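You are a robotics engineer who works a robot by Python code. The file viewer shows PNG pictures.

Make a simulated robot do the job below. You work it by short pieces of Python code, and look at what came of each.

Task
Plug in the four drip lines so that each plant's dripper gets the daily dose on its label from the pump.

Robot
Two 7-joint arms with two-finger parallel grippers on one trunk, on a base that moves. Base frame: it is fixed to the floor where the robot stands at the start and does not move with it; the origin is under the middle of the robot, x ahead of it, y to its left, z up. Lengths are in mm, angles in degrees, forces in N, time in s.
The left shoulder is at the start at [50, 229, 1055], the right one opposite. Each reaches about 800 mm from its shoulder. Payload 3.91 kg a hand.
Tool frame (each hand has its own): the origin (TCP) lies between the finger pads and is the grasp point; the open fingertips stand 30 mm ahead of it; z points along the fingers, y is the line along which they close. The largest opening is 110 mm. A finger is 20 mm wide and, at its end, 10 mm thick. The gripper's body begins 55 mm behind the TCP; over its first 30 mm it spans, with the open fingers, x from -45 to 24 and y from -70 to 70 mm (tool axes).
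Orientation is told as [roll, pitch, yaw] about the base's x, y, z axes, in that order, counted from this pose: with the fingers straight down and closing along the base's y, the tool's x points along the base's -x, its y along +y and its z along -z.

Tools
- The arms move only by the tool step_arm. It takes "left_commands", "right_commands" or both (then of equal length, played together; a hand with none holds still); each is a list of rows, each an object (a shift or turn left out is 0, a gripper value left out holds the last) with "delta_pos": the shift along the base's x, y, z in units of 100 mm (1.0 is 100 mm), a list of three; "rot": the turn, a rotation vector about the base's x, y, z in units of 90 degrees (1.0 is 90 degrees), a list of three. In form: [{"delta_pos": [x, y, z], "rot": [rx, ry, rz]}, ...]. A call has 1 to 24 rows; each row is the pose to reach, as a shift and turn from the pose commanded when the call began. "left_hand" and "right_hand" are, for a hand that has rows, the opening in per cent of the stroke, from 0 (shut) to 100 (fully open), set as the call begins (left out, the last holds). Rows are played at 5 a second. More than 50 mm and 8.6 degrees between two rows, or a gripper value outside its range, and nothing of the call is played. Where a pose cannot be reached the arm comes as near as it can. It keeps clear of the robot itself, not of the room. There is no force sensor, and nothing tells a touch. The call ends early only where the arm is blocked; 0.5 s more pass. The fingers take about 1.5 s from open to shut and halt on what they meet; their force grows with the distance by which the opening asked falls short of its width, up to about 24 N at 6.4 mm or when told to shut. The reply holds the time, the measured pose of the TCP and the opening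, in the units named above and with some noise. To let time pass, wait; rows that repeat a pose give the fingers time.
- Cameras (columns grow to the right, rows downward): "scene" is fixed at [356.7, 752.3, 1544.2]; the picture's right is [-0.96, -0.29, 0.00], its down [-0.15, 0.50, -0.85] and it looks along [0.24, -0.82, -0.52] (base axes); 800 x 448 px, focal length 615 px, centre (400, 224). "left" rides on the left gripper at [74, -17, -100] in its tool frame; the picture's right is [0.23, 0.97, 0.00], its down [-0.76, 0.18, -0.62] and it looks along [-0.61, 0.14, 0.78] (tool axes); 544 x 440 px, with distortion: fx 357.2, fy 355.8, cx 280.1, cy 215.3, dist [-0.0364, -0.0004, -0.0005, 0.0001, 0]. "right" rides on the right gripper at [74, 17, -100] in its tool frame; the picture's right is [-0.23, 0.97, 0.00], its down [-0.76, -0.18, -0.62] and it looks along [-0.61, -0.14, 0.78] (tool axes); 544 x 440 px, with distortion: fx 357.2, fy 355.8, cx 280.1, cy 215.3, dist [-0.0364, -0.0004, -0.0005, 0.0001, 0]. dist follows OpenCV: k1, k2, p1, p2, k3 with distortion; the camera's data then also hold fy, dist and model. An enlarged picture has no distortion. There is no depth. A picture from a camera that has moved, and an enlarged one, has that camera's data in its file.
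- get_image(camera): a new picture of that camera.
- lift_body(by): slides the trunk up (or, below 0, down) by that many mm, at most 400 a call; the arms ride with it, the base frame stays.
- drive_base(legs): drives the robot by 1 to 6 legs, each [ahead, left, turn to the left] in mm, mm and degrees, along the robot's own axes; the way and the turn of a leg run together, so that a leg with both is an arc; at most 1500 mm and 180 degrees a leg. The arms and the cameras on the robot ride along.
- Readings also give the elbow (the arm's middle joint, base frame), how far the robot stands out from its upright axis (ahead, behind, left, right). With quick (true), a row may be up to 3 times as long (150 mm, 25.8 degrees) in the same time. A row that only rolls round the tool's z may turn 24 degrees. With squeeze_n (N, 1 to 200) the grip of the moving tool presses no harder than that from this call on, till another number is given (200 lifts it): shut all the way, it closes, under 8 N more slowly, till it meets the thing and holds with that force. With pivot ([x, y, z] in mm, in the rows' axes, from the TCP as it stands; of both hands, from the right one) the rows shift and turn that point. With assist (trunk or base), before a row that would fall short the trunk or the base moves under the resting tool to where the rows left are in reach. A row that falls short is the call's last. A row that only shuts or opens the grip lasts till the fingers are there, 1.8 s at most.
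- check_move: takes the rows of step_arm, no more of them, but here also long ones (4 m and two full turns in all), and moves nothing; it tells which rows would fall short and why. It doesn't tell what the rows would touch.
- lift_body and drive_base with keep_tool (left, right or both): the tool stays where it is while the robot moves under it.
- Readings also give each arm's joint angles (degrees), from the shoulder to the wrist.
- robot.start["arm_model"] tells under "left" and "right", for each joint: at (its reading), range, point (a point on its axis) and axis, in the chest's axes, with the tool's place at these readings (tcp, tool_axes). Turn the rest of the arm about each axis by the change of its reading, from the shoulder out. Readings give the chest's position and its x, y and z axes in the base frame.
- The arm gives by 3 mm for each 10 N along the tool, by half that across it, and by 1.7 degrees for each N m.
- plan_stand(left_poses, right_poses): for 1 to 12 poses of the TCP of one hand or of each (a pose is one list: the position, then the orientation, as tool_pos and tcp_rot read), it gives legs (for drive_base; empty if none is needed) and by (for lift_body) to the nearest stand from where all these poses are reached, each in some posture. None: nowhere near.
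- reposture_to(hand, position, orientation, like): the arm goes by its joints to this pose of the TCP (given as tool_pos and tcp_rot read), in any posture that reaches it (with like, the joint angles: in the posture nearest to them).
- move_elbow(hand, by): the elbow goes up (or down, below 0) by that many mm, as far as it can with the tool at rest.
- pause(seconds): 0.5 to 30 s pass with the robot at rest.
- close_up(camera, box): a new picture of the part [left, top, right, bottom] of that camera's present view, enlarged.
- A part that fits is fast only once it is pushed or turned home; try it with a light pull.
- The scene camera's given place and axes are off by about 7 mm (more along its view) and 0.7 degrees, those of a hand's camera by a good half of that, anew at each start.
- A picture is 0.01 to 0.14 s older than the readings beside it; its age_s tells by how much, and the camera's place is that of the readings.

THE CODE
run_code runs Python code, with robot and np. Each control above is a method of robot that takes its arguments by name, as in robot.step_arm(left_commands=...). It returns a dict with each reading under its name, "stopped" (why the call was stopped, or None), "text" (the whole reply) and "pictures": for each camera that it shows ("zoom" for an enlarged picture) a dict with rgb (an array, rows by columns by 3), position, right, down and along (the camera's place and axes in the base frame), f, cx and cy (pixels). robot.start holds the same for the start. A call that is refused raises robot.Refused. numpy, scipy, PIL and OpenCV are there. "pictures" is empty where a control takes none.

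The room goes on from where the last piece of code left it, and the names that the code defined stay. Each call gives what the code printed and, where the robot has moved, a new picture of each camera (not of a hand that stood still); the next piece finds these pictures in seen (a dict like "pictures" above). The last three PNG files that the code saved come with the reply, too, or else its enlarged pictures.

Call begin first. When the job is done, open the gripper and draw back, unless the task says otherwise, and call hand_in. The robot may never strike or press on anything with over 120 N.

Request:
begin()

```text
The code runs in /workdir/runs/start0.
clock: 0.0
left_tool_pos: [409.8, -75.4, 1139.7]
left_tcp_rot: [0.1, 0.0, 0.1]
left_gripper_width: 109.9
left_joint angles: [119.9, -4.7, -77.6, 61.3, -66.9, 111.5, -106.3]
left_elbow: [312.4, 183.2, 1210.4]
right_tool_pos: [332.5, -344.5, 1143.9]
right_tcp_rot: [0.0, -0.1, 0.1]
right_gripper_width: 109.9
right_joint angles: [-4.2, 125.2, 34.1, 101.9, -48.0, 105.7, -149.8]
right_elbow: [81.5, -477.3, 1239.8]
trunk travel left (down, up): [-275.0, 228.0]
robot x, y, heading: [-0.1, 1.4, 0.0]
stands out: [455.0, 295.0, 295.0, 549.0]
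chest position: [-0.6, 0.4, 1055.0]
chest axes: [[1.0, 0.0, 0.0], [0.0, 1.0, 0.0], [0.0, 0.0, 1.0]]
at 0 s; pictures: scene, right, left
```

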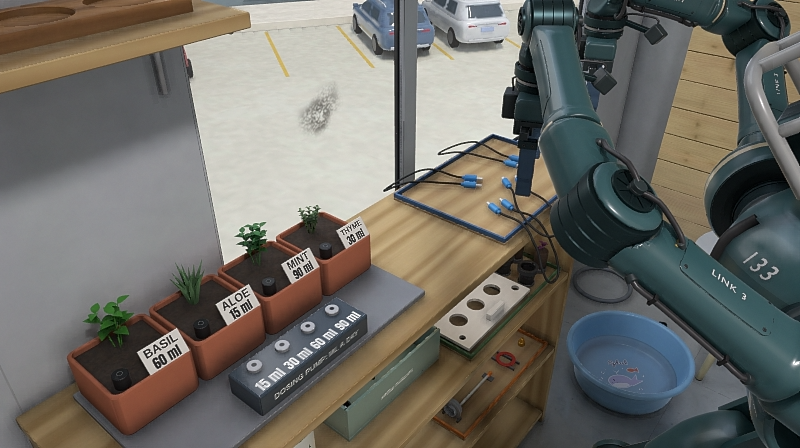

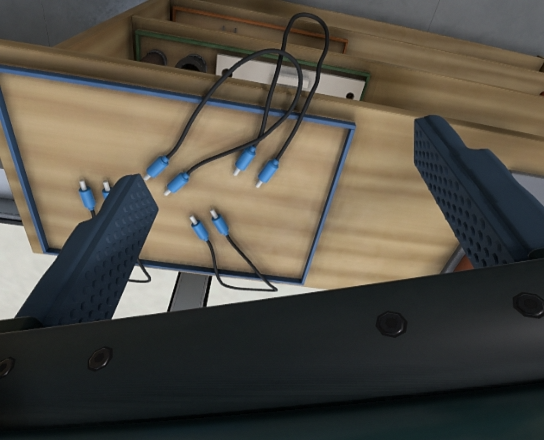

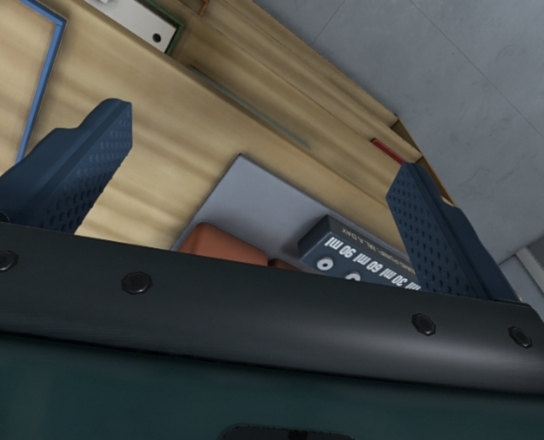

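```python
import json
s=robot.start
for k,v in s.items():
    if k not in('pictures','text'): print(k, v)
for c,p in s['pictures'].items():
    print(c,{k:v for k,v in p.items() if k!='rgb'})
from PIL import Image
z=robot.close_up(camera='scene',box=[60,190,400,440]); Image.fromarray(z['pictures']['zoom']['rgb']).save('a.png')
print({k:v for k,v in z['pictures']['zoom'].items() if k!='rgb'},z['pictures']['zoom']['rgb'].shape)
z=robot.close_up(camera='scene',box=[370,120,590,300]); Image.fromarray(z['pictures']['zoom']['rgb']).save('b.png')
z=robot.close_up(camera='right',box=[50,0,380,310]); Image.fromarray(z['pictures']['zoom']['rgb']).save('c.png')
```

```text
stopped None
clock 0.0
left_tool_pos [409.8, -75.4, 1139.7]
left_tcp_rot [0.1, 0.0, 0.1]
left_gripper_width 109.9
left_joint angles [119.9, -4.7, -77.6, 61.3, -66.9, 111.5, -106.3]
left_elbow [312.4, 183.2, 1210.4]
right_tool_pos [332.5, -344.5, 1143.9]
right_tcp_rot [0.0, -0.1, 0.1]
right_gripper_width 109.9
right_joint angles [-4.2, 125.2, 34.1, 101.9, -48.0, 105.7, -149.8]
right_elbow [81.5, -477.3, 1239.8]
trunk travel left (down, up) [-275.0, 228.0]
robot x, y, heading [-0.1, 1.4, 0.0]
stands out [455.0, 295.0, 295.0, 549.0]
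chest position [-0.6, 0.4, 1055.0]
chest axes [[1.0, 0.0, 0.0], [0.0, 1.0, 0.0], [0.0, 0.0, 1.0]]
arm_model {'left': {'at': [119.85, -4.65, -77.57, 61.29, -66.93, 111.55, -106.29], 'range': [[-66.0, 170.0], [-23.0, 147.0], [-147.0, 147.0], [2.0, 144.0], [-164.0, 164.0], [-115.0, 115.0], [-172.0, 172.0]], 'point': [[50.0, 164.6, 0.0], [50.0, 229.0, 0.0], [130.4, 221.5, 46.1], [314.5, 184.4, 156.7], [356.4, 106.6, 199.3], [409.7, -75.5, 274.3], [409.7, -75.5, 219.3]], 'axis': [[0.0, -1.0, 0.0], [-0.4978, 0.0, 0.8673], [-0.8645, 0.0811, -0.4961], [0.471, -0.2145, -0.8557], [-0.2611, 0.8926, -0.3674], [0.9598, 0.2808, 0.0], [0.0, 0.0002, 1.0]], 'slides': [False, False, False, False, False, False, False], 'tcp': [409.7, -75.5, 84.3], 'tool_axes': [[-1.0, -0.0003, 0.0], [-0.0003, 1.0, -0.0002], [0.0, -0.0002, -1.0]]}, 'right': {'at': [-4.15, 125.21, 34.1, 101.86, -48.01, 105.68, -149.79], 'range': [[-66.0, 170.0], [-23.0, 147.0], [-147.0, 147.0], [2.0, 144.0], [-164.0, 164.0], [-115.0, 115.0], [-172.0, 172.0]], 'point': [[50.0, -164.6, 0.0], [50.0, -229.0, 0.0], [53.9, -305.0, 53.5], [80.1, -475.8, 186.2], [164.4, -444.0, 225.0], [334.1, -345.2, 280.2], [334.1, -345.2, 225.2]], 'axis': [[0.0, -1.0, 0.0], [-0.9974, 0.0, 0.0724], [0.0417, -0.8171, 0.575], [-0.5102, 0.4774, 0.7154], [0.8321, 0.4843, 0.2702], [-0.503, 0.8643, -0.0002], [0.0001, -0.0002, -1.0]], 'slides': [False, False, False, False, False, False, False], 'tcp': [334.1, -345.2, 90.2], 'tool_axes': [[-1.0, 0.0003, -0.0001], [0.0003, 1.0, -0.0002], [0.0001, -0.0002, -1.0]]}}
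scene {'position': array([ 356.7,  752.3, 1544.2]), 'right': array([-0.9582, -0.2861,  0.    ]), 'down': array([-0.1501,  0.5027, -0.8513]), 'along': array([ 0.2435, -0.8157, -0.5246]), 'f': 615.4, 'cx': 400.0, 'cy': 224.0, 'age_s': 0.041}
right {'position': array([ 259.9, -328.9, 1246.9]), 'right': array([0.228 , 0.9737, 0.0011]), 'down': array([ 0.7618, -0.1791,  0.6226]), 'along': array([ 0.6064, -0.1411, -0.7826]), 'f': 357.2, 'cx': 280.1, 'cy': 215.3, 'fy': 355.8, 'dist': array([-0.0364, -0.0004, -0.0005,  0.0001,  0.    ]), 'model': 'radial', 'age_s': 0.044}
left {'position': array([ 335.,  -93., 1240.]), 'right': array([-0.2277,  0.9738, -0.    ]), 'down': array([0.7608, 0.1779, 0.6241]), 'along': array([ 0.6077,  0.142 , -0.7814]), 'f': 357.2, 'cx': 280.1, 'cy': 215.3, 'fy': 355.8, 'dist': array([-0.0364, -0.0004, -0.0005,  0.0001,  0.    ]), 'model': 'radial', 'age_s': 0.05}
{'position': array([ 356.7,  752.3, 1544.2]), 'right': array([-0.9582, -0.2861,  0.    ]), 'down': array([-0.1501,  0.5027, -0.8513]), 'along': array([ 0.2435, -0.8157, -0.5246]), 'f': 1102.9, 'cx': 704.6, 'cy': 60.9, 'age_s': 0.041} (448, 800, 3)
at 0 s; pictures: a.png, b.png, c.png
```

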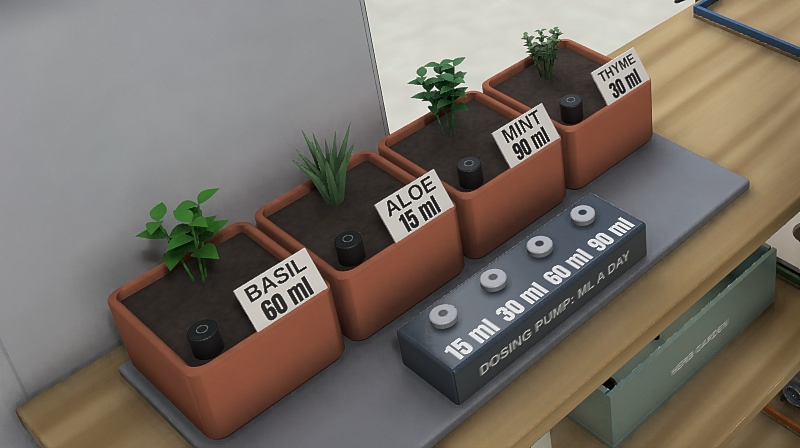

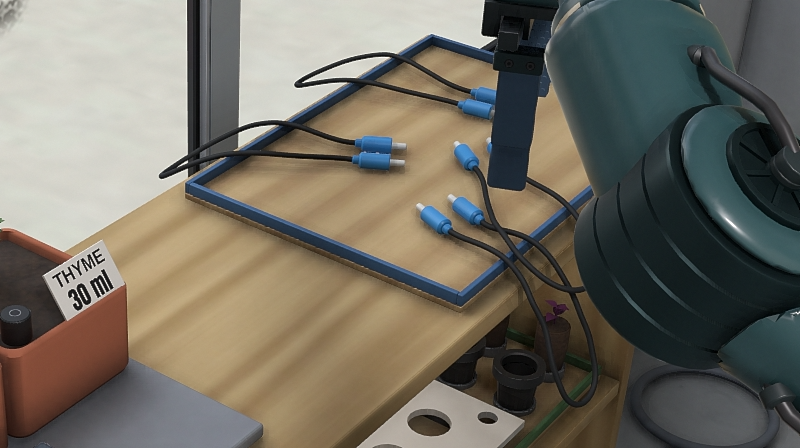

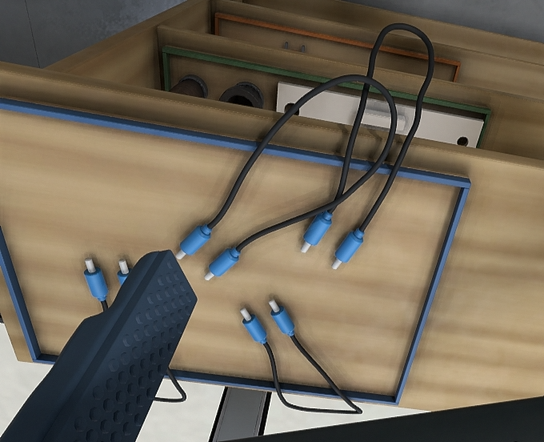

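```python
import cv2
from scipy.spatial.transform import Rotation as Rot
np.set_printoptions(precision=1,suppress=True,linewidth=160)
def ray(p,u,v):
    fy=p.get('fy',p['f'])
    if 'dist' in p and p['dist'] is not None:
        K=np.array([[p['f'],0,p['cx']],[0,fy,p['cy']],[0,0,1.]])
        x,y=cv2.undistortPoints(np.array([[[u,v]]],float),K,np.array(p['dist'],float))[0,0]
    else:
        x,y=(u-p['cx'])/p['f'],(v-p['cy'])/fy
    d=np.array(p['along'])+x*np.array(p['right'])+y*np.array(p['down'])
    return np.array(p['position'],float),d/np.linalg.norm(d)
def proj(p,X):
    d=np.array(X,float)-p['position']
    x,y,z=d@p['right'],d@p['down'],d@p['along']
    x/=z;y/=z
    if 'dist' in p and p['dist'] is not None:
        k1,k2,p1,p2,k3=p['dist'];r2=x*x+y*y;g=1+k1*r2+k2*r2*r2
        x,y=x*g+2*p1*x*y+p2*(r2+2*x*x),y*g+p1*(r2+2*y*y)+2*p2*x*y
    return np.array([p['cx']+p['f']*x,p['cy']+p.get('fy',p['f'])*y])
def tri(*obs):
    A=np.zeros((3,3));b=np.zeros(3);R=[]
    for p,u,v in obs:
        o,d=ray(p,u,v);M=np.eye(3)-np.outer(d,d);A+=M;b+=M@o;R.append((o,M))
    X=np.linalg.solve(A,b)
    return X,np.array([np.linalg.norm(M@(X-o)) for o,M in R])
def onz(p,u,v,z):
    o,d=ray(p,u,v);return o+d*(z-o[2])/d[2]
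S=s['pictures']['scene'];R0=s['pictures']['right'];L0=s['pictures']['left']
for n,a,b in [('c1',(503,240),(355,124)),('c2',(395,193),(305,283)),('c3',(494,135),(47,253)),('p',(470,185),(221,225)),('p',(470,178),(200,230)),('p',(493,207),(267,172)),('p',(506,204),(245,160)),('p',(507,183),(177,183))]:
    print(n,tri((S,*a),(R0,*b)))
print('port90',tri((S,332,310),(L0,325,264)))
print('mat',tri((S,424,292),(L0,240,153)))
print('pumpcorner',tri((S,367,314),(L0,327,222)))
```

```text
c1 (array([ 448.1, -286.2,  873.4]), array([6.1, 6.1]))
c2 (array([ 704.1, -392.7,  876.8]), array([11., 11.]))
c3 (array([ 540.5, -742.1,  890.9]), array([11.4, 11.4]))
p (array([ 553. , -480.5,  878.8]), array([7.9, 7.9]))
p (array([ 558.2, -513.5,  877.7]), array([9.9, 9.9]))
p (array([ 485.7, -397.8,  878.8]), array([8.1, 8.1]))
p (array([ 461.7, -418.3,  880. ]), array([6.9, 6.9]))
p (array([ 472.7, -509. ,  882.7]), array([7.6, 7.6]))
port90 (array([676.4,  47.4, 902.5]), array([7.3, 7.3]))
mat (array([557.7, -93.9, 860.2]), array([8.5, 8.5]))
pumpcorner (array([618.5,  31. , 891.1]), array([12.2, 12.2]))
at 0 s; pictures: none, as the robot has not moved
```

```python
TH=np.radians(-23)
A_=np.array([np.cos(TH),np.sin(TH),0]);B_=np.array([-np.sin(TH),np.cos(TH),0]);Z_=np.array([0,0,1.])
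def ab(X): X=np.array(X);return np.array([X@A_,X@B_,X[2]])
def W(a,b,z): return a*A_+b*B_+z*Z_
for n,u,v,z in [('basin',630,320,120),('basin l',568,340,120),('basin n',640,400,120),('edge',245,447,862),('edge',556,212,862),('benchcorner',18,418,862),('leg',540,430,0),('p15',253,365,902),('p30',283,346,902),('p60',308,327,902),('p90',332,310,902),('basil',120,374,965),('aloe',201,324,965),('mint',269,283,965),('thyme',325,246,965)]:
    X=onz(S,u,v,z);print(n,X,ab(X))
rs=[robot.pause(seconds=0.5) for i in range(6)]
for r in rs: print(r['left_tool_pos'],r['left_tcp_rot'],r['right_tool_pos'],r['right_tcp_rot'],r['robot x, y, heading'],r['left_joint angles'])
print(rs[0]['text'])
r=robot.get_image(camera='left');print(r.keys(),r['pictures']['left']['position'])
print(robot.check_move(left_commands=[{'delta_pos':[0,1,0]}]))
```

```text
basin [   57.7 -1076.6   120. ] [ 473.7 -968.5  120. ]
basin l [ 260.3 -908.9  120. ] [ 594.7 -734.9  120. ]
basin n [  35.7 -700.5  120. ] [ 306.6 -630.9  120. ]
edge [709.2 292.5 862. ] [538.5 546.4 862. ]
edge [ 361.4 -453.7  862. ] [ 510.  -276.4  862. ]
benchcorner [1037.2  339.7  862. ] [822.  717.9 862. ]
leg [ 309.5 -606.8    0. ] [ 522.  -437.6    0. ]
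p15 [747.6 188.2 902. ] [614.6 465.3 902. ]
p30 [723.4 139.5 902. ] [611.4 411.  902. ]
p60 [704.8  89.2 902. ] [614.  357.5 902. ]
p90 [684.4  40.  902. ] [614.4 304.2 902. ]
basil [865.3 306.9 965. ] [676.6 620.6 965. ]
aloe [818.8 191.8 965. ] [678.8 496.5 965. ]
mint [770.5  77.2 965. ] [679.1 372.1 965. ]
thyme [727.1 -43.8 965. ] [686.4 243.8 965. ]
[409.7, -75.5, 1139.6] [0.1, 0.0, 0.1] [332.5, -344.5, 1143.8] [0.0, -0.1, 0.1] [-0.1, 1.4, 0.0] [119.8, -4.7, -77.6, 61.3, -66.9, 111.5, -106.3]
[409.8, -75.4, 1139.6] [0.1, 0.0, 0.1] [332.5, -344.6, 1143.8] [0.0, -0.1, 0.1] [-0.1, 1.4, 0.0] [119.8, -4.7, -77.6, 61.3, -66.9, 111.5, -106.3]
[409.8, -75.4, 1139.7] [0.1, 0.0, 0.1] [332.5, -344.5, 1143.9] [0.0, -0.1, 0.1] [-0.1, 1.4, 0.0] [119.9, -4.7, -77.6, 61.3, -66.9, 111.5, -106.3]
[409.8, -75.4, 1139.7] [0.1, 0.0, 0.1] [332.5, -344.5, 1143.9] [0.0, -0.1, 0.1] [-0.1, 1.4, 0.0] [119.9, -4.7, -77.6, 61.3, -66.9, 111.5, -106.3]
[409.8, -75.4, 1139.7] [0.1, 0.0, 0.1] [332.5, -344.5, 1143.8] [0.0, -0.1, 0.1] [-0.1, 1.4, 0.0] [119.9, -4.7, -77.6, 61.3, -66.9, 111.5, -106.3]
[409.8, -75.4, 1139.7] [0.1, 0.0, 0.1] [332.5, -344.5, 1143.9] [0.0, -0.1, 0.1] [-0.1, 1.4, 0.0] [119.9, -4.7, -77.6, 61.3, -66.9, 111.5, -106.3]
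clock: 0.5
left_tool_pos: [409.7, -75.5, 1139.6]
left_tcp_rot: [0.1, 0.0, 0.1]
left_gripper_width: 109.9
left_joint angles: [119.8, -4.7, -77.6, 61.3, -66.9, 111.5, -106.3]
left_elbow: [312.4, 183.2, 1210.4]
right_tool_pos: [332.5, -344.5, 1143.8]
right_tcp_rot: [0.0, -0.1, 0.1]
right_gripper_width: 109.9
right_joint angles: [-4.2, 125.2, 34.1, 101.9, -48.0, 105.7, -149.8]
right_elbow: [81.5, -477.3, 1239.8]
trunk travel left (down, up): [-275.0, 228.0]
robot x, y, heading: [-0.1, 1.4, 0.0]
stands out: [455.0, 295.0, 295.0, 549.0]
chest position: [-0.6, 0.4, 1055.0]
chest axes: [[1.0, 0.0, 0.0], [0.0, 1.0, 0.0], [0.0, 0.0, 1.0]]
dict_keys(['stopped', 'text', 'taken', 'pictures']) [ 335.  -93. 1240.]
{'stopped': None, 'text': 'every row is in reach', 'every row is in reach': '', 'pictures': {}}
at 3 s; pictures: scene
```

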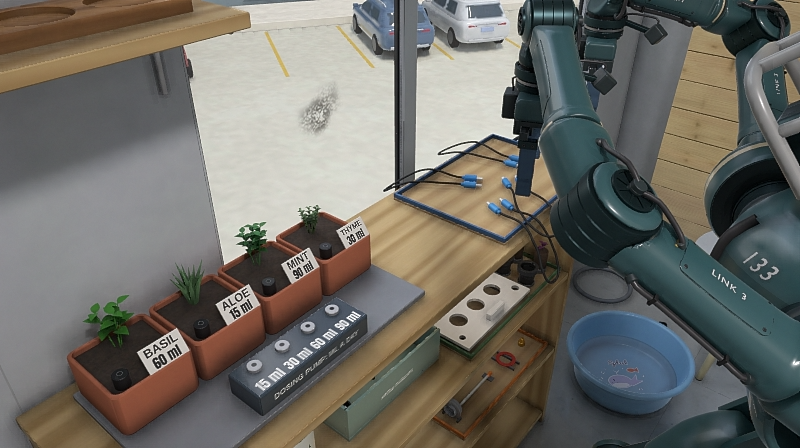

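```python
R00=np.diag([-1.,1,-1])
def rpy2R(r): return Rot.from_euler('xyz',r,degrees=True).as_matrix()@R00
def R2rpy(R): return Rot.from_matrix(R@R00).as_euler('xyz',degrees=True)
st={}
def upd(r):
    for k,v in r.items():
        if k not in('pictures','text'): st[k]=v
    if r.get('stopped'): print('STOPPED:',r['stopped'],'|',r['text'][:400])
    return r
def pose(h): return np.array(st[h+'_tool_pos'],float),rpy2R(st[h+'_tcp_rot'])
AM=s['arm_model']
def fk(h,q,full=False):
    m=AM[h];R=np.eye(3);t=np.zeros(3);pts=[];axs=[]
    for i in range(7):
        p=np.array(m['point'][i]);a=np.array(m['axis'][i]);a=a/np.linalg.norm(a)
        pts.append(R@p+t);axs.append(R@a)
        Ri=Rot.from_rotvec(a*np.radians(q[i]-m['at'][i])).as_matrix()
        t=t+R@(p-Ri@p);R=R@Ri
    P=R@np.array(m['tcp'])+t;Rt=R@np.array(m['tool_axes']).T
    return (P,Rt,np.array(pts),np.array(axs)) if full else (P,Rt)
def chest(): return np.array(st['chest position'],float),np.array(st['chest axes'],float).T
def ik(h,P,R,q0,C=None,it=80,center=0.0):
    cp,cR=C if C is not None else chest()
    P=cR.T@(P-cp);R=cR.T@R
    rg=np.array(AM[h]['range']);q=np.array(q0,float);mid=rg.mean(1);hw=(rg[:,1]-rg[:,0])/2
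    for i in range(it):
        p,r,pts,axs=fk(h,q,True)
        e=np.r_[(P-p)/300,Rot.from_matrix(R@r.T).as_rotvec()]
        J=np.vstack([np.cross(axs,p-pts).T/300,axs.T])
        Ji=J.T@np.linalg.inv(J@J.T+1e-3*np.eye(6))
        dq=Ji@e
        if center and i<it-8:
            x=(q-mid)/hw
            dq+=(np.eye(7)-np.linalg.pinv(J)@J)@(-center*x**5)
        n=np.abs(dq).max()
        if n>0.3:dq*=0.3/n
        q=np.clip(q+np.degrees(dq),rg[:,0],rg[:,1])
        if n<1e-4 :break
    p,r=fk(h,q)
    return q,np.linalg.norm(P-p),np.degrees(Rot.from_matrix(R@r.T).magnitude()),np.minimum(q-rg[:,0],rg[:,1]-q).min()
def toolR(az,tilt,roll=0):
    "fingers tilted `tilt` from straight down toward azimuth az (deg from +a); roll 0: camera on the under/near side"
    return Rot.from_euler('z',np.degrees(TH)+az,degrees=True).as_matrix()@Rot.from_euler('y',-tilt,degrees=True).as_matrix()@R00@Rot.from_euler('z',roll,degrees=True).as_matrix()
def rows_for(h,way,n=None,step=35,astep=6.5):
    P0,R0=pose(h);out=[];Pp,Rp=P0,R0
    for P,R in way:
        P=Pp if P is None else np.array(P,float);R=Rp if R is None else R
        rv=Rot.from_matrix(R@Rp.T).as_rotvec()
        k=n or max(1,int(np.ceil(max(np.linalg.norm(P-Pp)/step,np.degrees(np.linalg.norm(rv))/astep))))
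        for i in range(1,k+1):
            out.append((Pp+(P-Pp)*i/k,Rot.from_rotvec(rv*i/k).as_matrix()@Rp))
        Pp,Rp=P,R
    return out
def mkrows(ps,P0,R0): return [{'delta_pos':((P-P0)/100).tolist(),'rot':(Rot.from_matrix(R@R0.T).as_rotvec()/(np.pi/2)).tolist()} for P,R in ps]
def play(paths,grip={},**kw):
    n=max(len(p) for p in paths.values())
    base={h:pose(h) for h in paths}
    paths={h:p+[p[-1]]*(n-len(p)) for h,p in paths.items()}
    for i in range(0,n,24):
        a={}
        for h,p in paths.items():
            a[h+'_commands']=mkrows(p[i:i+24],*base[h]);base[h]=p[min(i+24,n)-1]
            if h in grip:a[h+'_hand']=grip[h]
        r=upd(robot.step_arm(**a,**kw))
        bad=[h for h in paths if np.linalg.norm(pose(h)[0]-base[h][0])>8]
        if r.get('stopped') or bad:
            print('short:',bad,r['text'][:500]);return False
    return True
def go(h,P=None,R=None,grip=None,step=35,astep=6.5,**kw):
    return play({h:rows_for(h,[(P,R)],step=step,astep=astep)},{} if grip is None else {h:grip},**kw)
def rel(h,d,n=None,grip=None,step=35,**kw):
    d=np.array(d,float);n=n or max(1,int(np.ceil(np.linalg.norm(d)/step)))
    a={h+'_commands':[{'delta_pos':(d*i/n/100).tolist()} for i in range(1,n+1)]}
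    if grip is not None:a[h+'_hand']=grip
    return upd(robot.step_arm(**a,**kw))
def show():
    for h in('left','right'):
        print(h,'ab',ab(pose(h)[0]),'rpy',st[h+'_tcp_rot'],'w',st[h+'_gripper_width'],'q',st[h+'_joint angles'],'elbow',ab(st[h+'_elbow']))
    print('chest',ab(st['chest position']),'base',st['robot x, y, heading'],'t',st['clock'])
def pic(c): return robot.get_image(camera=c)['pictures'][c]
def zoom(c,box): return robot.close_up(camera=c,box=[int(round(x)) for x in box])['pictures']['zoom']
def save(p,n): Image.fromarray(p['rgb'] if isinstance(p,dict) else p).save(n)
upd(rs[-1])
r=upd(robot.drive_base(legs=[[0,0,-23]]));show()
rng=np.random.default_rng(0)
def sols(h,P,R,n=12,C=None):
    rg=np.array(AM[h]['range']);out=[]
    for i in range(n):
        q,e,ea,m=ik(h,P,R,rng.uniform(rg[:,0],rg[:,1])*0.8,C=C,center=0.3,it=100)
        if e<1 and ea<0.5 and not any(np.abs(q-o[0]).max()<12 for o in out): out.append((q,m))
    out.sort(key=lambda x:-x[1]);cp,cR=C if C is not None else chest()
    for q,m in out[:5]: print('  ',q.round(),'margin',round(m),'elbow',ab(cR@fk(h,q,True)[2][3]+cp).round())
    return out
for h,P,R in [('left',W(560,400,1060),toolR(0,0)),('left',W(600,400,950),toolR(0,45)),('right',W(600,-250,1060),toolR(0,0)),('right',W(600,-100,950),toolR(0,45))]:
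    print(h,ab(P));sols(h,P,R)
```

```text
left ab [ 408.9  -75.4 1140.1] rpy [0.0, 0.0, -23.0] w 109.9 q [119.9, -4.7, -77.6, 61.3, -66.9, 111.6, -106.3] elbow [ 314.8  184.8 1213.5]
right ab [ 334.7 -344.4 1145.4] rpy [0.0, 0.0, -23.0] w 109.9 q [-4.1, 125.2, 34.1, 101.9, -48.0, 105.7, -149.8] elbow [  82.4 -473.6 1241.7]
chest [  -0.5    0.4 1055. ] base [2.7, -0.3, -23.1] t 4.7
left [ 560.  400. 1060.]
   [ 113.   -6.   95.   49. -109. -103.  -43.] margin 12 elbow [ 335.  214. 1176.]
   [-54. 143.  51.  49. 121. -98.   4.] margin 4 elbow [ 264.  403. 1197.]
left [600. 400. 950.]
   [ 78.  66. -69.  93.  65. -60.  29.] margin 51 elbow [ 189.  506. 1032.]
   [ 60.  61. -44.  93.  59. -68.  24.] margin 47 elbow [197. 494. 988.]
   [117. -17. 121.  93. 112.  57.  93.] margin 6 elbow [ 322.  155. 1183.]
   [108. -21. 109.  93. -61. -65. -82.] margin 2 elbow [ 333.  136. 1142.]
   [  45.   23.   10.   93. -158.   96.  172.] margin 0 elbow [264. 351. 866.]
right [ 600. -250. 1060.]
   [ 112.   22.  -97.   42.  102. -106.   20.] margin 9 elbow [ 323. -329. 1163.]
   [114. -18. 103.  42.  70. 103. 157.] margin 5 elbow [ 326. -152. 1174.]
right [ 600. -100.  950.]
   [ 104.   29. -102.   96. -123.   68. -103.] margin 41 elbow [ 323. -363. 1117.]
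   [ 90.  30. -85.  96.  49. -77.  70.] margin 38 elbow [ 328. -366. 1059.]
at 5 s; pictures: scene, right, left
```

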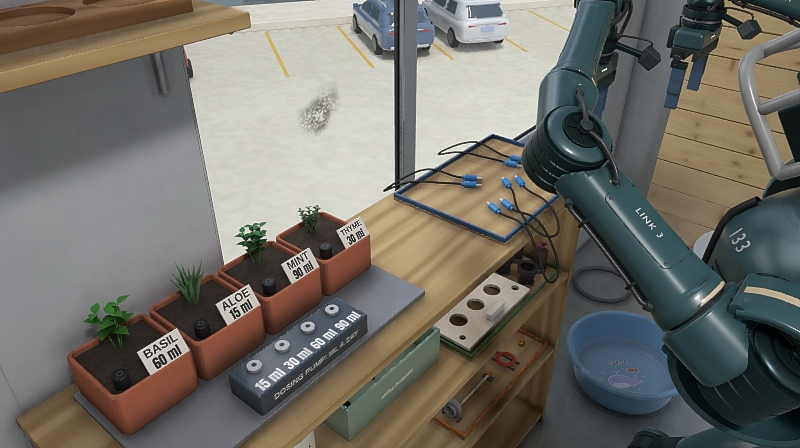

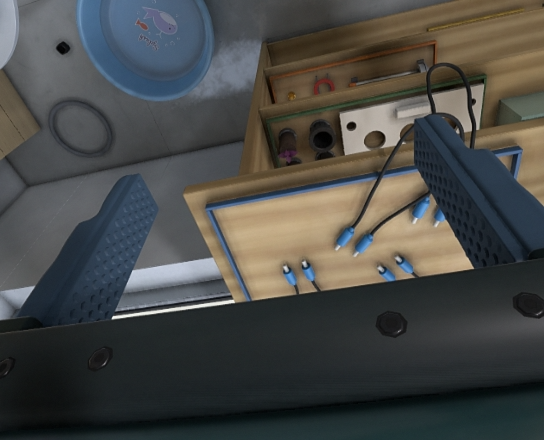

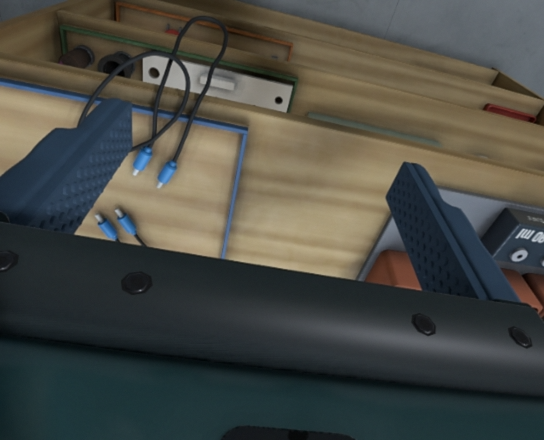

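```python
V={'S':S,'R0':R0,'L0':L0,'R1':seen['right'],'L1':seen['left']}
z=zoom('scene',[375,125,575,290]);V['Sz1']=z;save(z,'a.png')
z=zoom('scene',[620,0,780,120]);save(z,'b.png')
def repost(h,P,R,like=None):
    kw={} if like is None else {'like':[float(x) for x in like]}
    return upd(robot.reposture_to(hand=h,position=[float(x) for x in P],orientation=[float(x) for x in R2rpy(R)],**kw))
P,R=W(440,380,1120),toolR(0,10)
o=sols('left',P,R)
P2,R2=W(480,-250,1120),toolR(0,10)
o2=sols('right',P2,R2)
```

```text
[ -23.  125.   43.   89.  -61.   95. -158.] margin 14 elbow [ 135.  477. 1223.]
   [ 131.   62.  -98.   89.  104. -110.   28.] margin 5 elbow [ 172.  495. 1159.]
   [ 131.   62.  -98.   89.  -76.  110. -152.] margin 5 elbow [ 173.  495. 1158.]
   [ 128.   45.  -98.   87.  109. -103.   43.] margin 12 elbow [ 236. -433. 1196.]
   [-37. 139.  58.  87. 121. -91.  37.] margin 8 elbow [ 205. -418. 1246.]
at 5 s; pictures: a.png, b.png
```

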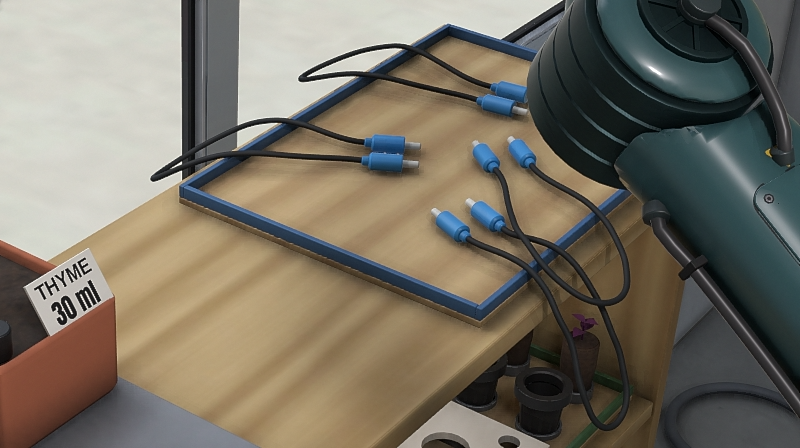

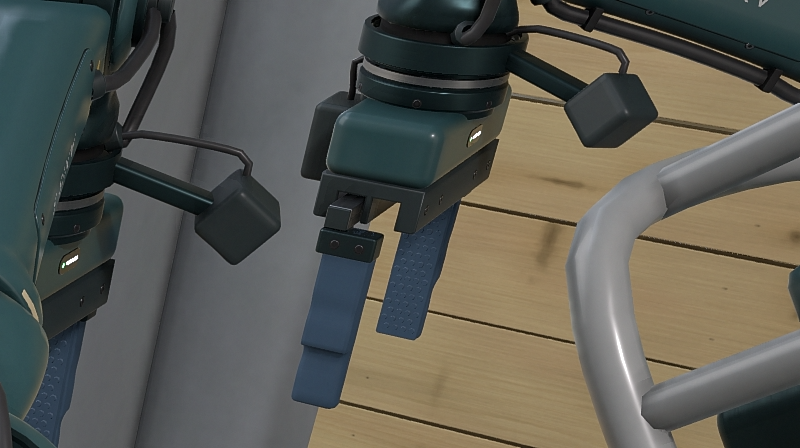

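```python
r=upd(robot.lift_body(by=100))
P,R=W(470,400,1110),toolR(0,15)
o=sols('left',P,R)
P2,R2=W(470,-250,1070),toolR(0,10)
o2=sols('right',P2,R2)
show()
```

```text
[-26. 119.  31.  98. 110. -75.  23.] margin 28 elbow [ 136.  495. 1292.]
   [ 110.   72.  -89.   98.  -88.   95. -153.] margin 19 elbow [ 161.  517. 1196.]
   [ 109.   55.  -96.  106.  -84.   90. -129.] margin 25 elbow [ 236. -470. 1219.]
   [108.  55. -94. 106.  95. -91.  51.] margin 24 elbow [ 237. -471. 1214.]
   [-42. 134.  46. 106. 112. -70.  46.] margin 13 elbow [ 213. -442. 1313.]
left ab [ 409.2  -75.7 1238.6] rpy [0.0, 0.0, -23.0] w 109.9 q [119.7, -4.6, -77.4, 61.4, -67.1, 111.6, -106.2] elbow [ 316.6  186.8 1311.2]
right ab [ 334.5 -346.  1244.2] rpy [0.0, 0.0, -23.0] w 109.9 q [-4.2, 125.1, 34.1, 102.0, -48.1, 105.6, -149.7] elbow [  78.9 -476.2 1343.2]
chest [   1.1   -0.1 1155.6] base [2.7, -0.4, -23.1] t 6.5
at 6 s; pictures: scene, right, left
```

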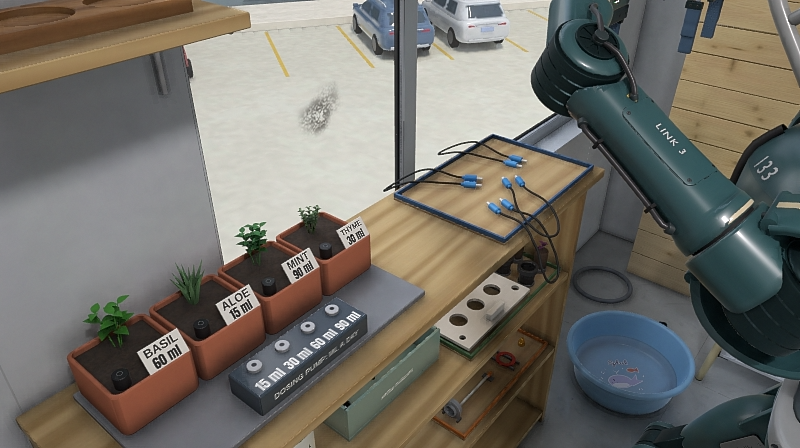

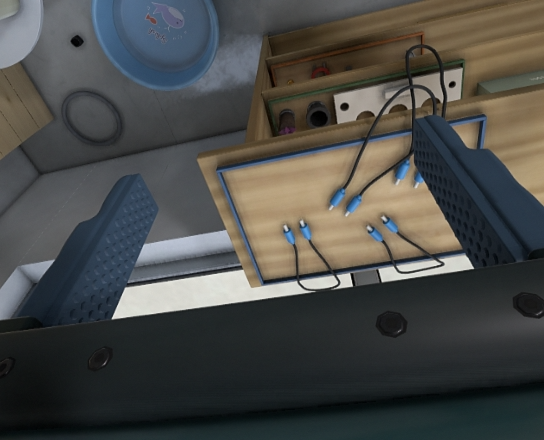

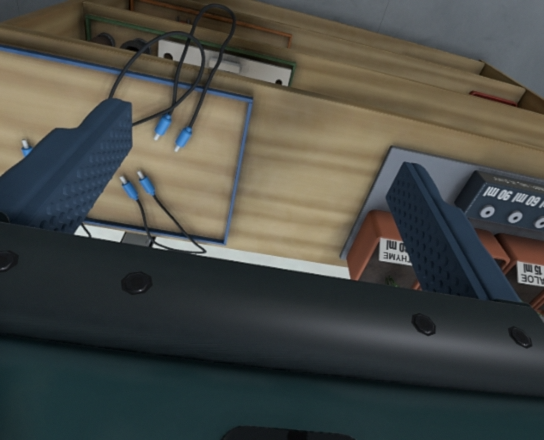

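```python
V['R2']=seen['right'];V['L2']=seen['left']
V['Sz2']=zoom('scene',[375,125,575,290])
V['R2z']=zoom('right',[260,30,470,300])
V['L2z']=zoom('left',[60,0,290,260])
r=repost('left',W(440,400,1140),toolR(0,15),like=[100,72,-85,98,90,-90,27]);print(r['text'][:200])
r=repost('right',W(470,-250,1120),toolR(0,5),like=[108,55,-94,106,95,-91,51]);print(r['text'][:200])
show()
```

```text
clock: 12.3
left_tool_pos: [560.5, 196.3, 1139.0]
left_tcp_rot: [-0.1, -15.1, -22.9]
left_gripper_width: 109.9
left_joint angles: [107.2, 73.6, -78.7, 101.4, 93.4, -102.9, 28.3]
left_elbow: [341.3, 41
clock: 17.5
left_tool_pos: [561.9, 196.4, 1139.2]
left_tcp_rot: [-0.1, -15.1, -23.0]
left_gripper_width: 109.9
left_joint angles: [104.8, 73.5, -76.0, 101.5, 92.8, -103.4, 28.3]
left_elbow: [342.4, 41
left ab [ 440.5  400.3 1139.2] rpy [-0.1, -15.1, -23.0] w 109.9 q [104.8, 73.5, -76.0, 101.5, 92.8, -103.4, 28.3] elbow [ 152.3  517.5 1184.2]
right ab [ 468.  -250.5 1121.4] rpy [0.2, -4.9, -23.1] w 109.9 q [109.6, 50.5, -87.9, 97.3, 101.2, -102.0, 48.3] elbow [ 248.1 -452.6 1226.3]
chest [   0.3   -1.8 1153.9] base [2.7, -0.4, -23.1] t 17.5
at 18 s; pictures: scene, right, left, 020_zoom.png, 021_zoom.png, 022_zoom.png
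```

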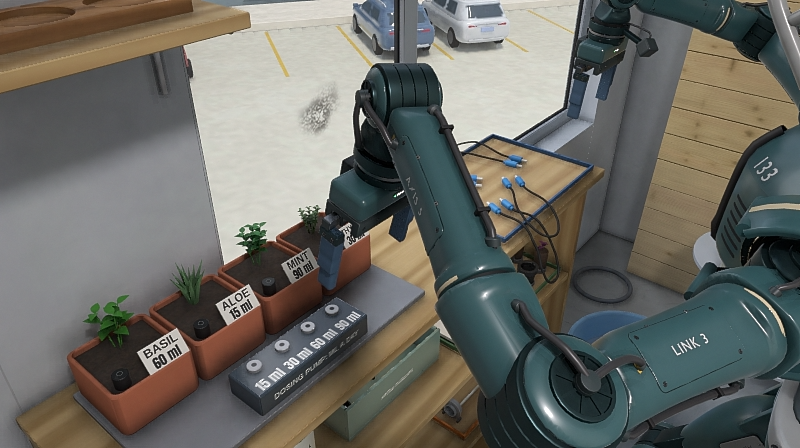

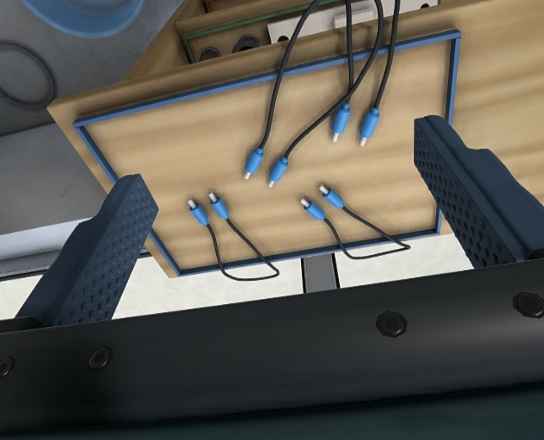

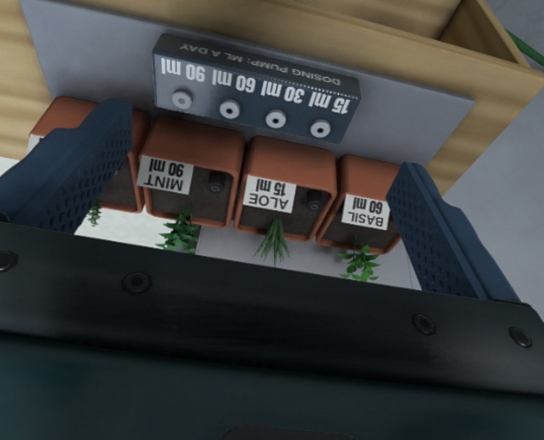

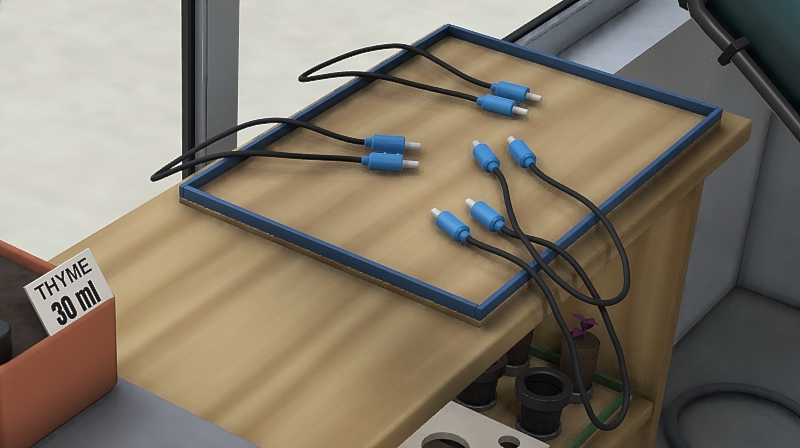

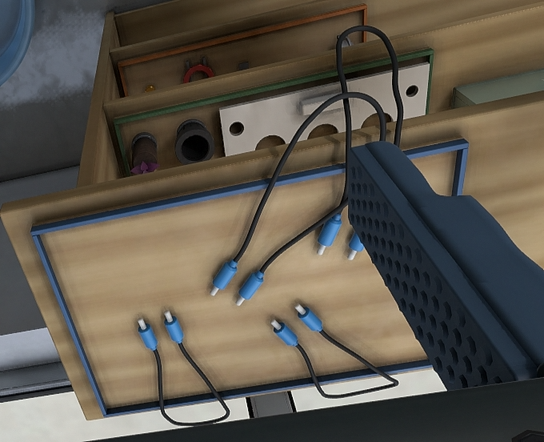

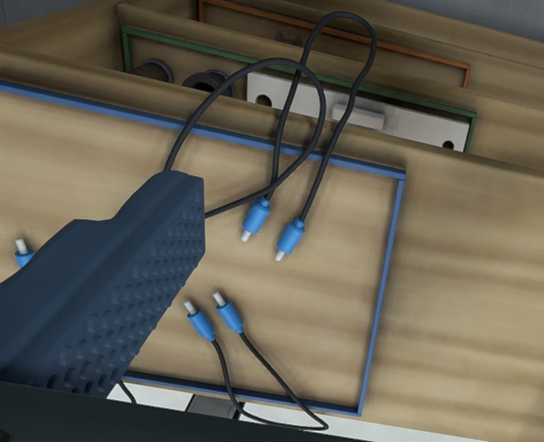

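```python
V['R3']=seen['right'];V['L3']=seen['left']
V['L3z']=zoom('left',[150,60,370,240]);save(cv2.rotate(V['L3z']['rgb'],cv2.ROTATE_180),'a.png')
V['R3z']=zoom('right',[170,80,420,290]);save(V['R3z'],'b.png')
V['Sz3']=zoom('scene',[185,300,320,385]);save(V['Sz3'],'c.png')
```

```text
at 18 s; pictures: a.png, b.png, c.png
```

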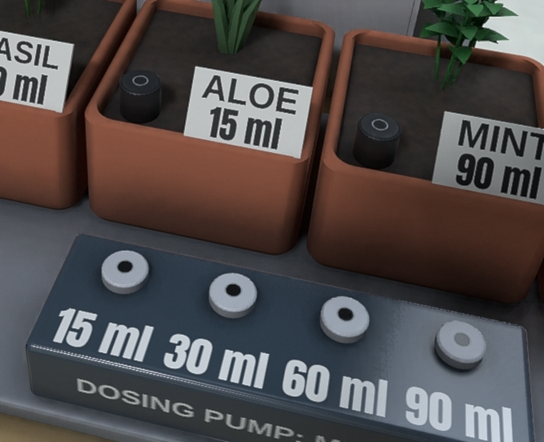

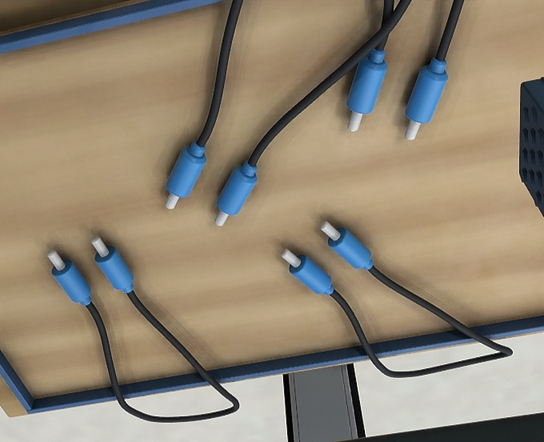

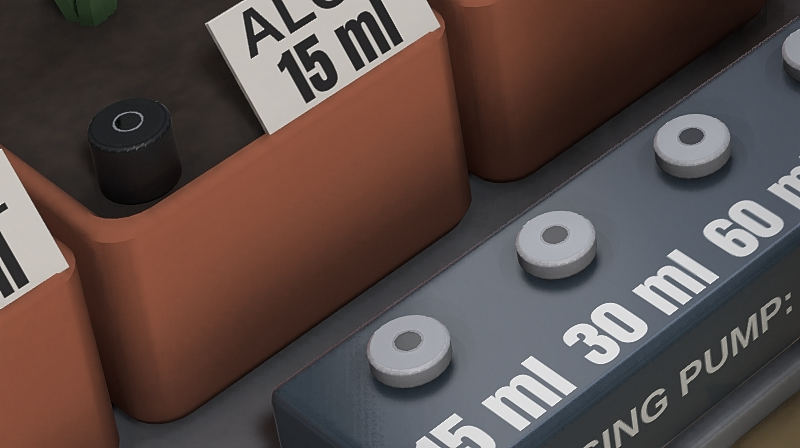

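```python
from scipy.optimize import least_squares
from scipy import ndimage as ndi
def projN(p,X):
    d=np.asarray(X,float)-p['position']
    x,y,z=d@p['right'],d@p['down'],d@p['along'];x=x/z;y=y/z
    if p.get('dist') is not None:
        k1,k2,p1,p2,k3=p['dist'];r2=x*x+y*y;g=1+k1*r2+k2*r2*r2
        x,y=x*g+2*p1*x*y+p2*(r2+2*x*x),y*g+p1*(r2+2*y*y)+2*p2*x*y
    return np.stack([p['cx']+p['f']*x,p['cy']+p.get('fy',p['f'])*y],-1)
def warp(p,X,half=22,res=8):
    g=np.arange(-half*res,half*res+1)/res
    G=X+(-g[:,None,None])*A_+(-g[None,:,None])*B_
    uv=projN(p,G).astype(np.float32)
    return cv2.remap(p['rgb'],uv[...,0],uv[...,1],cv2.INTER_LINEAR),G
def zoom_at(c,p,X,half=30):
    u=projN(p,X);d=np.linalg.norm(X-p['position']);h,w=p['rgb'].shape[:2]
    hy=max(half*p['f']/d,h/12);hx=hy*w/h
    x0=np.clip(u[0]-hx,0,w-2*hx);y0=np.clip(u[1]-hy,0,h-2*hy)
    return zoom(c,[x0,y0,x0+2*hx,y0+2*hy])
def find_port(p,X,kind,half=22,res=8):
    im,G=warp(p,X,half,res);g=im.astype(np.float32).mean(2)
    k=np.arange(-9*res,9*res+1)/res;r=np.hypot(*np.meshgrid(k,k))
    if kind=='p': T=np.where(r<3.5,0,1).astype(np.float32)
    else: T=np.exp(-((r-3.6)/0.6)**2).astype(np.float32)
    if kind=='p':
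        m=(r<8.5).astype(np.float32);Tn=(T-(T*m).sum()/m.sum())*m
    else:
        m=(r<7).astype(np.float32);Tn=(T-(T*m).sum()/m.sum())*m
    num=cv2.filter2D(g,-1,Tn);mu=cv2.filter2D(g,-1,m/m.sum());var=np.maximum(cv2.filter2D(g*g,-1,m/m.sum())-mu*mu,4)
    sc=num/np.sqrt(var*m.sum()*(Tn**2).sum());b=6*res
    sc[:b]=0;sc[-b:]=0;sc[:,:b]=0;sc[:,-b:]=0
    i,j=np.unravel_index(sc.argmax(),sc.shape)
    out=im.copy();cv2.circle(out,(j,i),int(3.5*res),(255,0,0),1);cv2.circle(out,(j,i),int(10.5*res),(0,255,0),1)
    return G[i,j],sc[i,j],out
F={}
for n,a,b in [('p15',(407,341),(543-125,441-267)),('p30',(555,234),(543-233,441-290)),('p60',(691,136),(543-344,441-315)),('aloe',(128,121),(543-141,441-80))]:
    X,e=tri((V['Sz3'],*a),(V['L3z'],*b));F[n]=X;print(n,ab(X),e)
F['p90']=2*F['p60']-F['p30']
F['mint']=onz(V['L3z'],543-380,441-124,F['aloe'][2]);F['mint']=F['aloe']+(F['mint']-onz(V['L3z'],543-141,441-80,F['aloe'][2]))
F['basil']=2*F['aloe']-F['mint'];F['thyme']=2*F['mint']-F['aloe']
for n in F:print(n,ab(F[n]))
for k in ['L0','L1','L2','L3']:print(V[k]['position'])
def camT(h):
    P,R=pose(h);return P+R@np.array([74,-17 if h=='left' else 17,-100])
print(camT('left')-V['L3']['position'],camT('right')-V['R3']['position'])
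ims=[]
sc_=pic('scene')
for n in F:
    z=zoom_at('scene',sc_,F[n]);X,q,o=find_port(z,F[n],n[0] if n[1].isdigit() else 'd');ims.append(o);print(n,ab(X),round(float(q),2))
save(np.vstack([np.hstack(ims[:4]),np.hstack(ims[4:])]),'a.png')
```

```text
p15 [602.2 466.3 901.6] [9.2 9.2]
p30 [600.3 414.4 904.9] [9.3 9.3]
p60 [597.5 363.9 908.7] [9.6 9.6]
aloe [694.5 485.5 939.7] [9.7 9.7]
p15 [602.2 466.3 901.6]
p30 [600.3 414.4 904.9]
p60 [597.5 363.9 908.7]
aloe [694.5 485.5 939.7]
p90 [594.6 313.4 912.6]
mint [695.7 361.8 939.7]
basil [693.4 609.2 939.7]
thyme [696.9 238.1 939.7]
[ 335.  -93. 1240.]
[ 273.3 -217.  1238.3]
[ 272.6 -216.7 1337.8]
[ 463.5  218.1 1217.3]
[ 2.1  0.9 -0.8] [-1.   1.8 -0.7]
p15 [614.6 463.8 901.6] 0.94
p30 [612.7 411.9 904.9] 0.94
p60 [610.3 360.8 908.7] 0.95
aloe [709.2 480.7 939.7] 0.6
p90 [608.  310.3 912.6] 0.95
mint [711.7 349.2 939.7] 0.44
basil [706.  611.4 939.7] 0.64
thyme [681.9 224.9 939.7] 0.26
at 18 s; pictures: a.png
```

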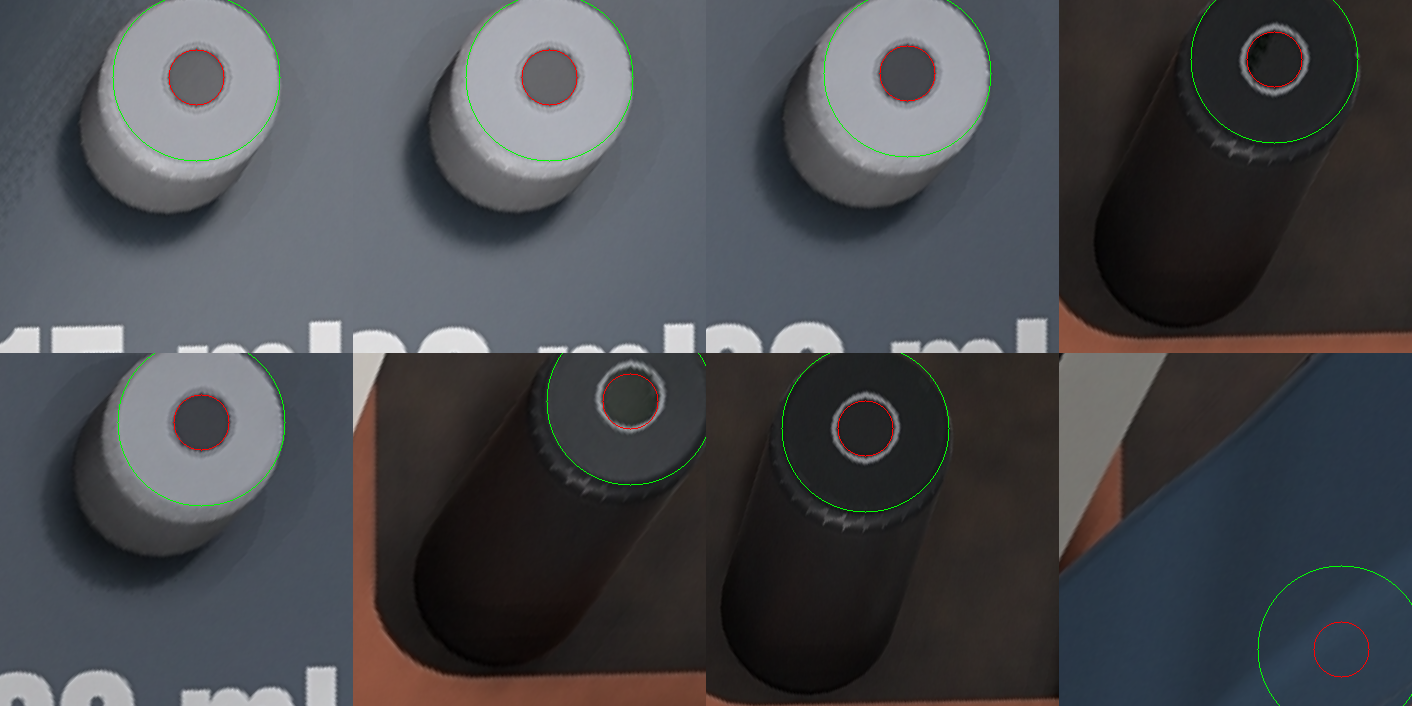

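```python
cmd={'left':(W(440,400,1140),toolR(0,15)),'right':(W(470,-250,1120),toolR(0,5))}
def resync(h=None):
    for k in ([h] if h else ['left','right']): cmd[k]=pose(k)
def rows_for(h,way,n=None,step=35,astep=6.5):
    Pp,Rp=cmd[h];out=[]
    for P,R in way:
        P=Pp if P is None else np.array(P,float);R=Rp if R is None else R
        rv=Rot.from_matrix(R@Rp.T).as_rotvec()
        k=n or max(1,int(np.ceil(max(np.linalg.norm(P-Pp)/step,np.degrees(np.linalg.norm(rv))/astep))))
        for i in range(1,k+1):
            out.append((Pp+(P-Pp)*i/k,Rot.from_rotvec(rv*i/k).as_matrix()@Rp))
        Pp,Rp=P,R
    return out
def play(paths,grip={},**kw):
    n=max(len(p) for p in paths.values())
    paths={h:p+[p[-1]]*(n-len(p)) for h,p in paths.items()}
    for i in range(0,n,24):
        a={}
        for h,p in paths.items():
            a[h+'_commands']=mkrows(p[i:i+24],*cmd[h])
            if h in grip:a[h+'_hand']=grip[h]
        r=upd(robot.step_arm(**a,**kw));st['last']=r['text']
        for h,p in paths.items():cmd[h]=p[min(i+24,n)-1]
        bad=[h for h in paths if np.linalg.norm(pose(h)[0]-cmd[h][0])>8 or np.degrees(Rot.from_matrix(pose(h)[1]@cmd[h][1].T).magnitude())>3]
        if r.get('stopped') or bad:
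            print('short:',bad,r['text'][:900])
            for h in paths:resync(h)
            return False
    return True
def rel(h,d,grip=None,step=35,**kw): return go(h,cmd[h][0]+np.array(d,float),None,grip=grip,step=step,**kw)
def repost(h,P,R,like=None):
    kw={} if like is None else {'like':[float(x) for x in like]}
    r=upd(robot.reposture_to(hand=h,position=[float(x) for x in P],orientation=[float(x) for x in R2rpy(R)],**kw));cmd[h]=(np.array(P,float),R);return r
def err(h):
    P,R=pose(h);return ab(P-cmd[h][0]),np.degrees(Rot.from_matrix(R@cmd[h][1].T).as_rotvec())
def find_port(p,X,kind,half=22,res=8):
    im,G=warp(p,X,half,res);g=im.astype(np.float32).mean(2)
    k=np.arange(-9*res,9*res+1)/res;r=np.hypot(*np.meshgrid(k,k))
    if kind=='p': T=np.clip((r-3.4)/0.5,0,1).astype(np.float32);m=(r<8.5).astype(np.float32)
    else: T=np.exp(-((r-3.95)/0.5)**2).astype(np.float32);m=(r<7).astype(np.float32)
    Tn=(T-(T*m).sum()/m.sum())*m
    num=cv2.filter2D(g,-1,Tn);mu=cv2.filter2D(g,-1,m/m.sum());var=np.maximum(cv2.filter2D(g*g,-1,m/m.sum())-mu*mu,4)
    sc=num/np.sqrt(var*m.sum()*(Tn**2).sum());b=4*res
    sc[:b]=0;sc[-b:]=0;sc[:,:b]=0;sc[:,-b:]=0
    i,j=np.unravel_index(sc.argmax(),sc.shape)
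    out=im.copy();cv2.circle(out,(j,i),int(3.5*res),(255,0,0),1);cv2.circle(out,(j,i),int(10.5*res),(0,255,0),1)
    return G[i,j],float(sc[i,j]),out
def kind(n): return 'p' if n[1].isdigit() else 'd'
views=[]
def camframe(p): return np.array([p['right'],p['down'],p['along']]).T
def observe(c,names,half=26):
    p=pic(c);v={'c':c,'pos':p['position'],'R':camframe(p),'obs':{},'im':[]}
    if c!='scene': v['cmd']=cmd[c];v['meas']=pose(c)
    for n in names:
        u=projN(p,F[n]);h,w=p['rgb'].shape[:2]
        if not(10<u[0]<w-10 and 10<u[1]<(h-10 if c=='scene' else 300)):continue
        z=zoom_at(c,p,F[n],half=half+6);X,q,o=find_port(z,F[n],kind(n),half=half)
        if q>0.7:
            d=v['R'].T@(X-p['position']);v['obs'][n]=d[:2]/d[2];v['im'].append(o)
    views.append(v);print(c,len(views)-1,list(v['obs']),err(c) if c!='scene' else '');return v
N8=['p15','p30','p60','p90','basil','aloe','mint','thyme']
observe('left',N8)
for a,b,z,az,t,ro in [(500,450,1060,0,10,0),(520,560,1080,0,15,0),(520,330,1060,0,15,0),(520,260,1080,-5,15,0),(480,400,1000,0,35,0),(500,500,1020,-25,30,0),(500,300,1020,25,30,0),(540,400,1060,0,5,25),(540,400,1060,0,5,-25)]:
    if not go('left',W(a,b,z),toolR(az,t,ro)):break
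    observe('left',N8)
show()
```

```text
left 0 ['p15', 'p30', 'p60', 'p90', 'aloe', 'mint'] (array([ 0.5,  0.3, -0.8]), array([-0.1, -0.1, -0. ]))
left 1 ['p15', 'p30', 'p60', 'basil', 'aloe', 'mint'] (array([ 0.8, -0.3, -0.6]), array([-0.1,  0.1, -0.1]))
left 2 ['p15', 'p30', 'p60', 'basil', 'aloe'] (array([ 2.5,  1.5, -2.7]), array([-0.4,  0.2, -0.2]))
left 3 ['p15', 'p30', 'p60', 'p90', 'basil', 'mint'] (array([ 0.3, -0.4,  0.5]), array([ 0.1, -0. , -0.1]))
left 4 ['p15', 'p30', 'p60', 'p90', 'aloe', 'mint'] (array([-0.7, -0.2,  1.3]), array([ 0.1,  0. , -0.1]))
left 5 ['p15', 'p30'] (array([-1.4,  0.4, -0.5]), array([-0.3,  0. , -0.1]))
left 6 ['p15', 'p60', 'basil'] (array([-1.1, -3.4, -1.3]), array([-0.1,  0.3, -0.2]))
left 7 ['p15', 'p30', 'p60', 'p90', 'aloe', 'mint'] (array([0.9, 0.8, 0.8]), array([ 0.1, -0.3,  0.2]))
left 8 ['p15', 'p30', 'p60', 'p90'] (array([-0.6,  0. , -0.5]), array([ 0. ,  0.3, -0.2]))
left 9 ['p15', 'p30', 'p60', 'p90', 'aloe', 'mint'] (array([-0.9,  0.8, -0.6]), array([-0.1, -0.1, -0.1]))
left ab [ 539.1  400.8 1059.4] rpy [-2.2, -4.6, 2.0] w 109.9 q [96.3, 55.5, -81.7, 73.7, 88.0, -99.2, 43.1] elbow [ 238.8  471.4 1175.1]
right ab [ 469.9 -250.7 1119.4] rpy [0.2, -5.0, -23.0] w 109.9 q [110.0, 50.5, -88.4, 97.3, 101.4, -101.7, 48.1] elbow [ 247.4 -454.3 1227.7]
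chest [   0.4   -1.  1154.6] base [2.7, -0.3, -23.1] t 32.5
at 33 s; pictures: scene, left, 128_zoom.png, 129_zoom.png, 130_zoom.png
```

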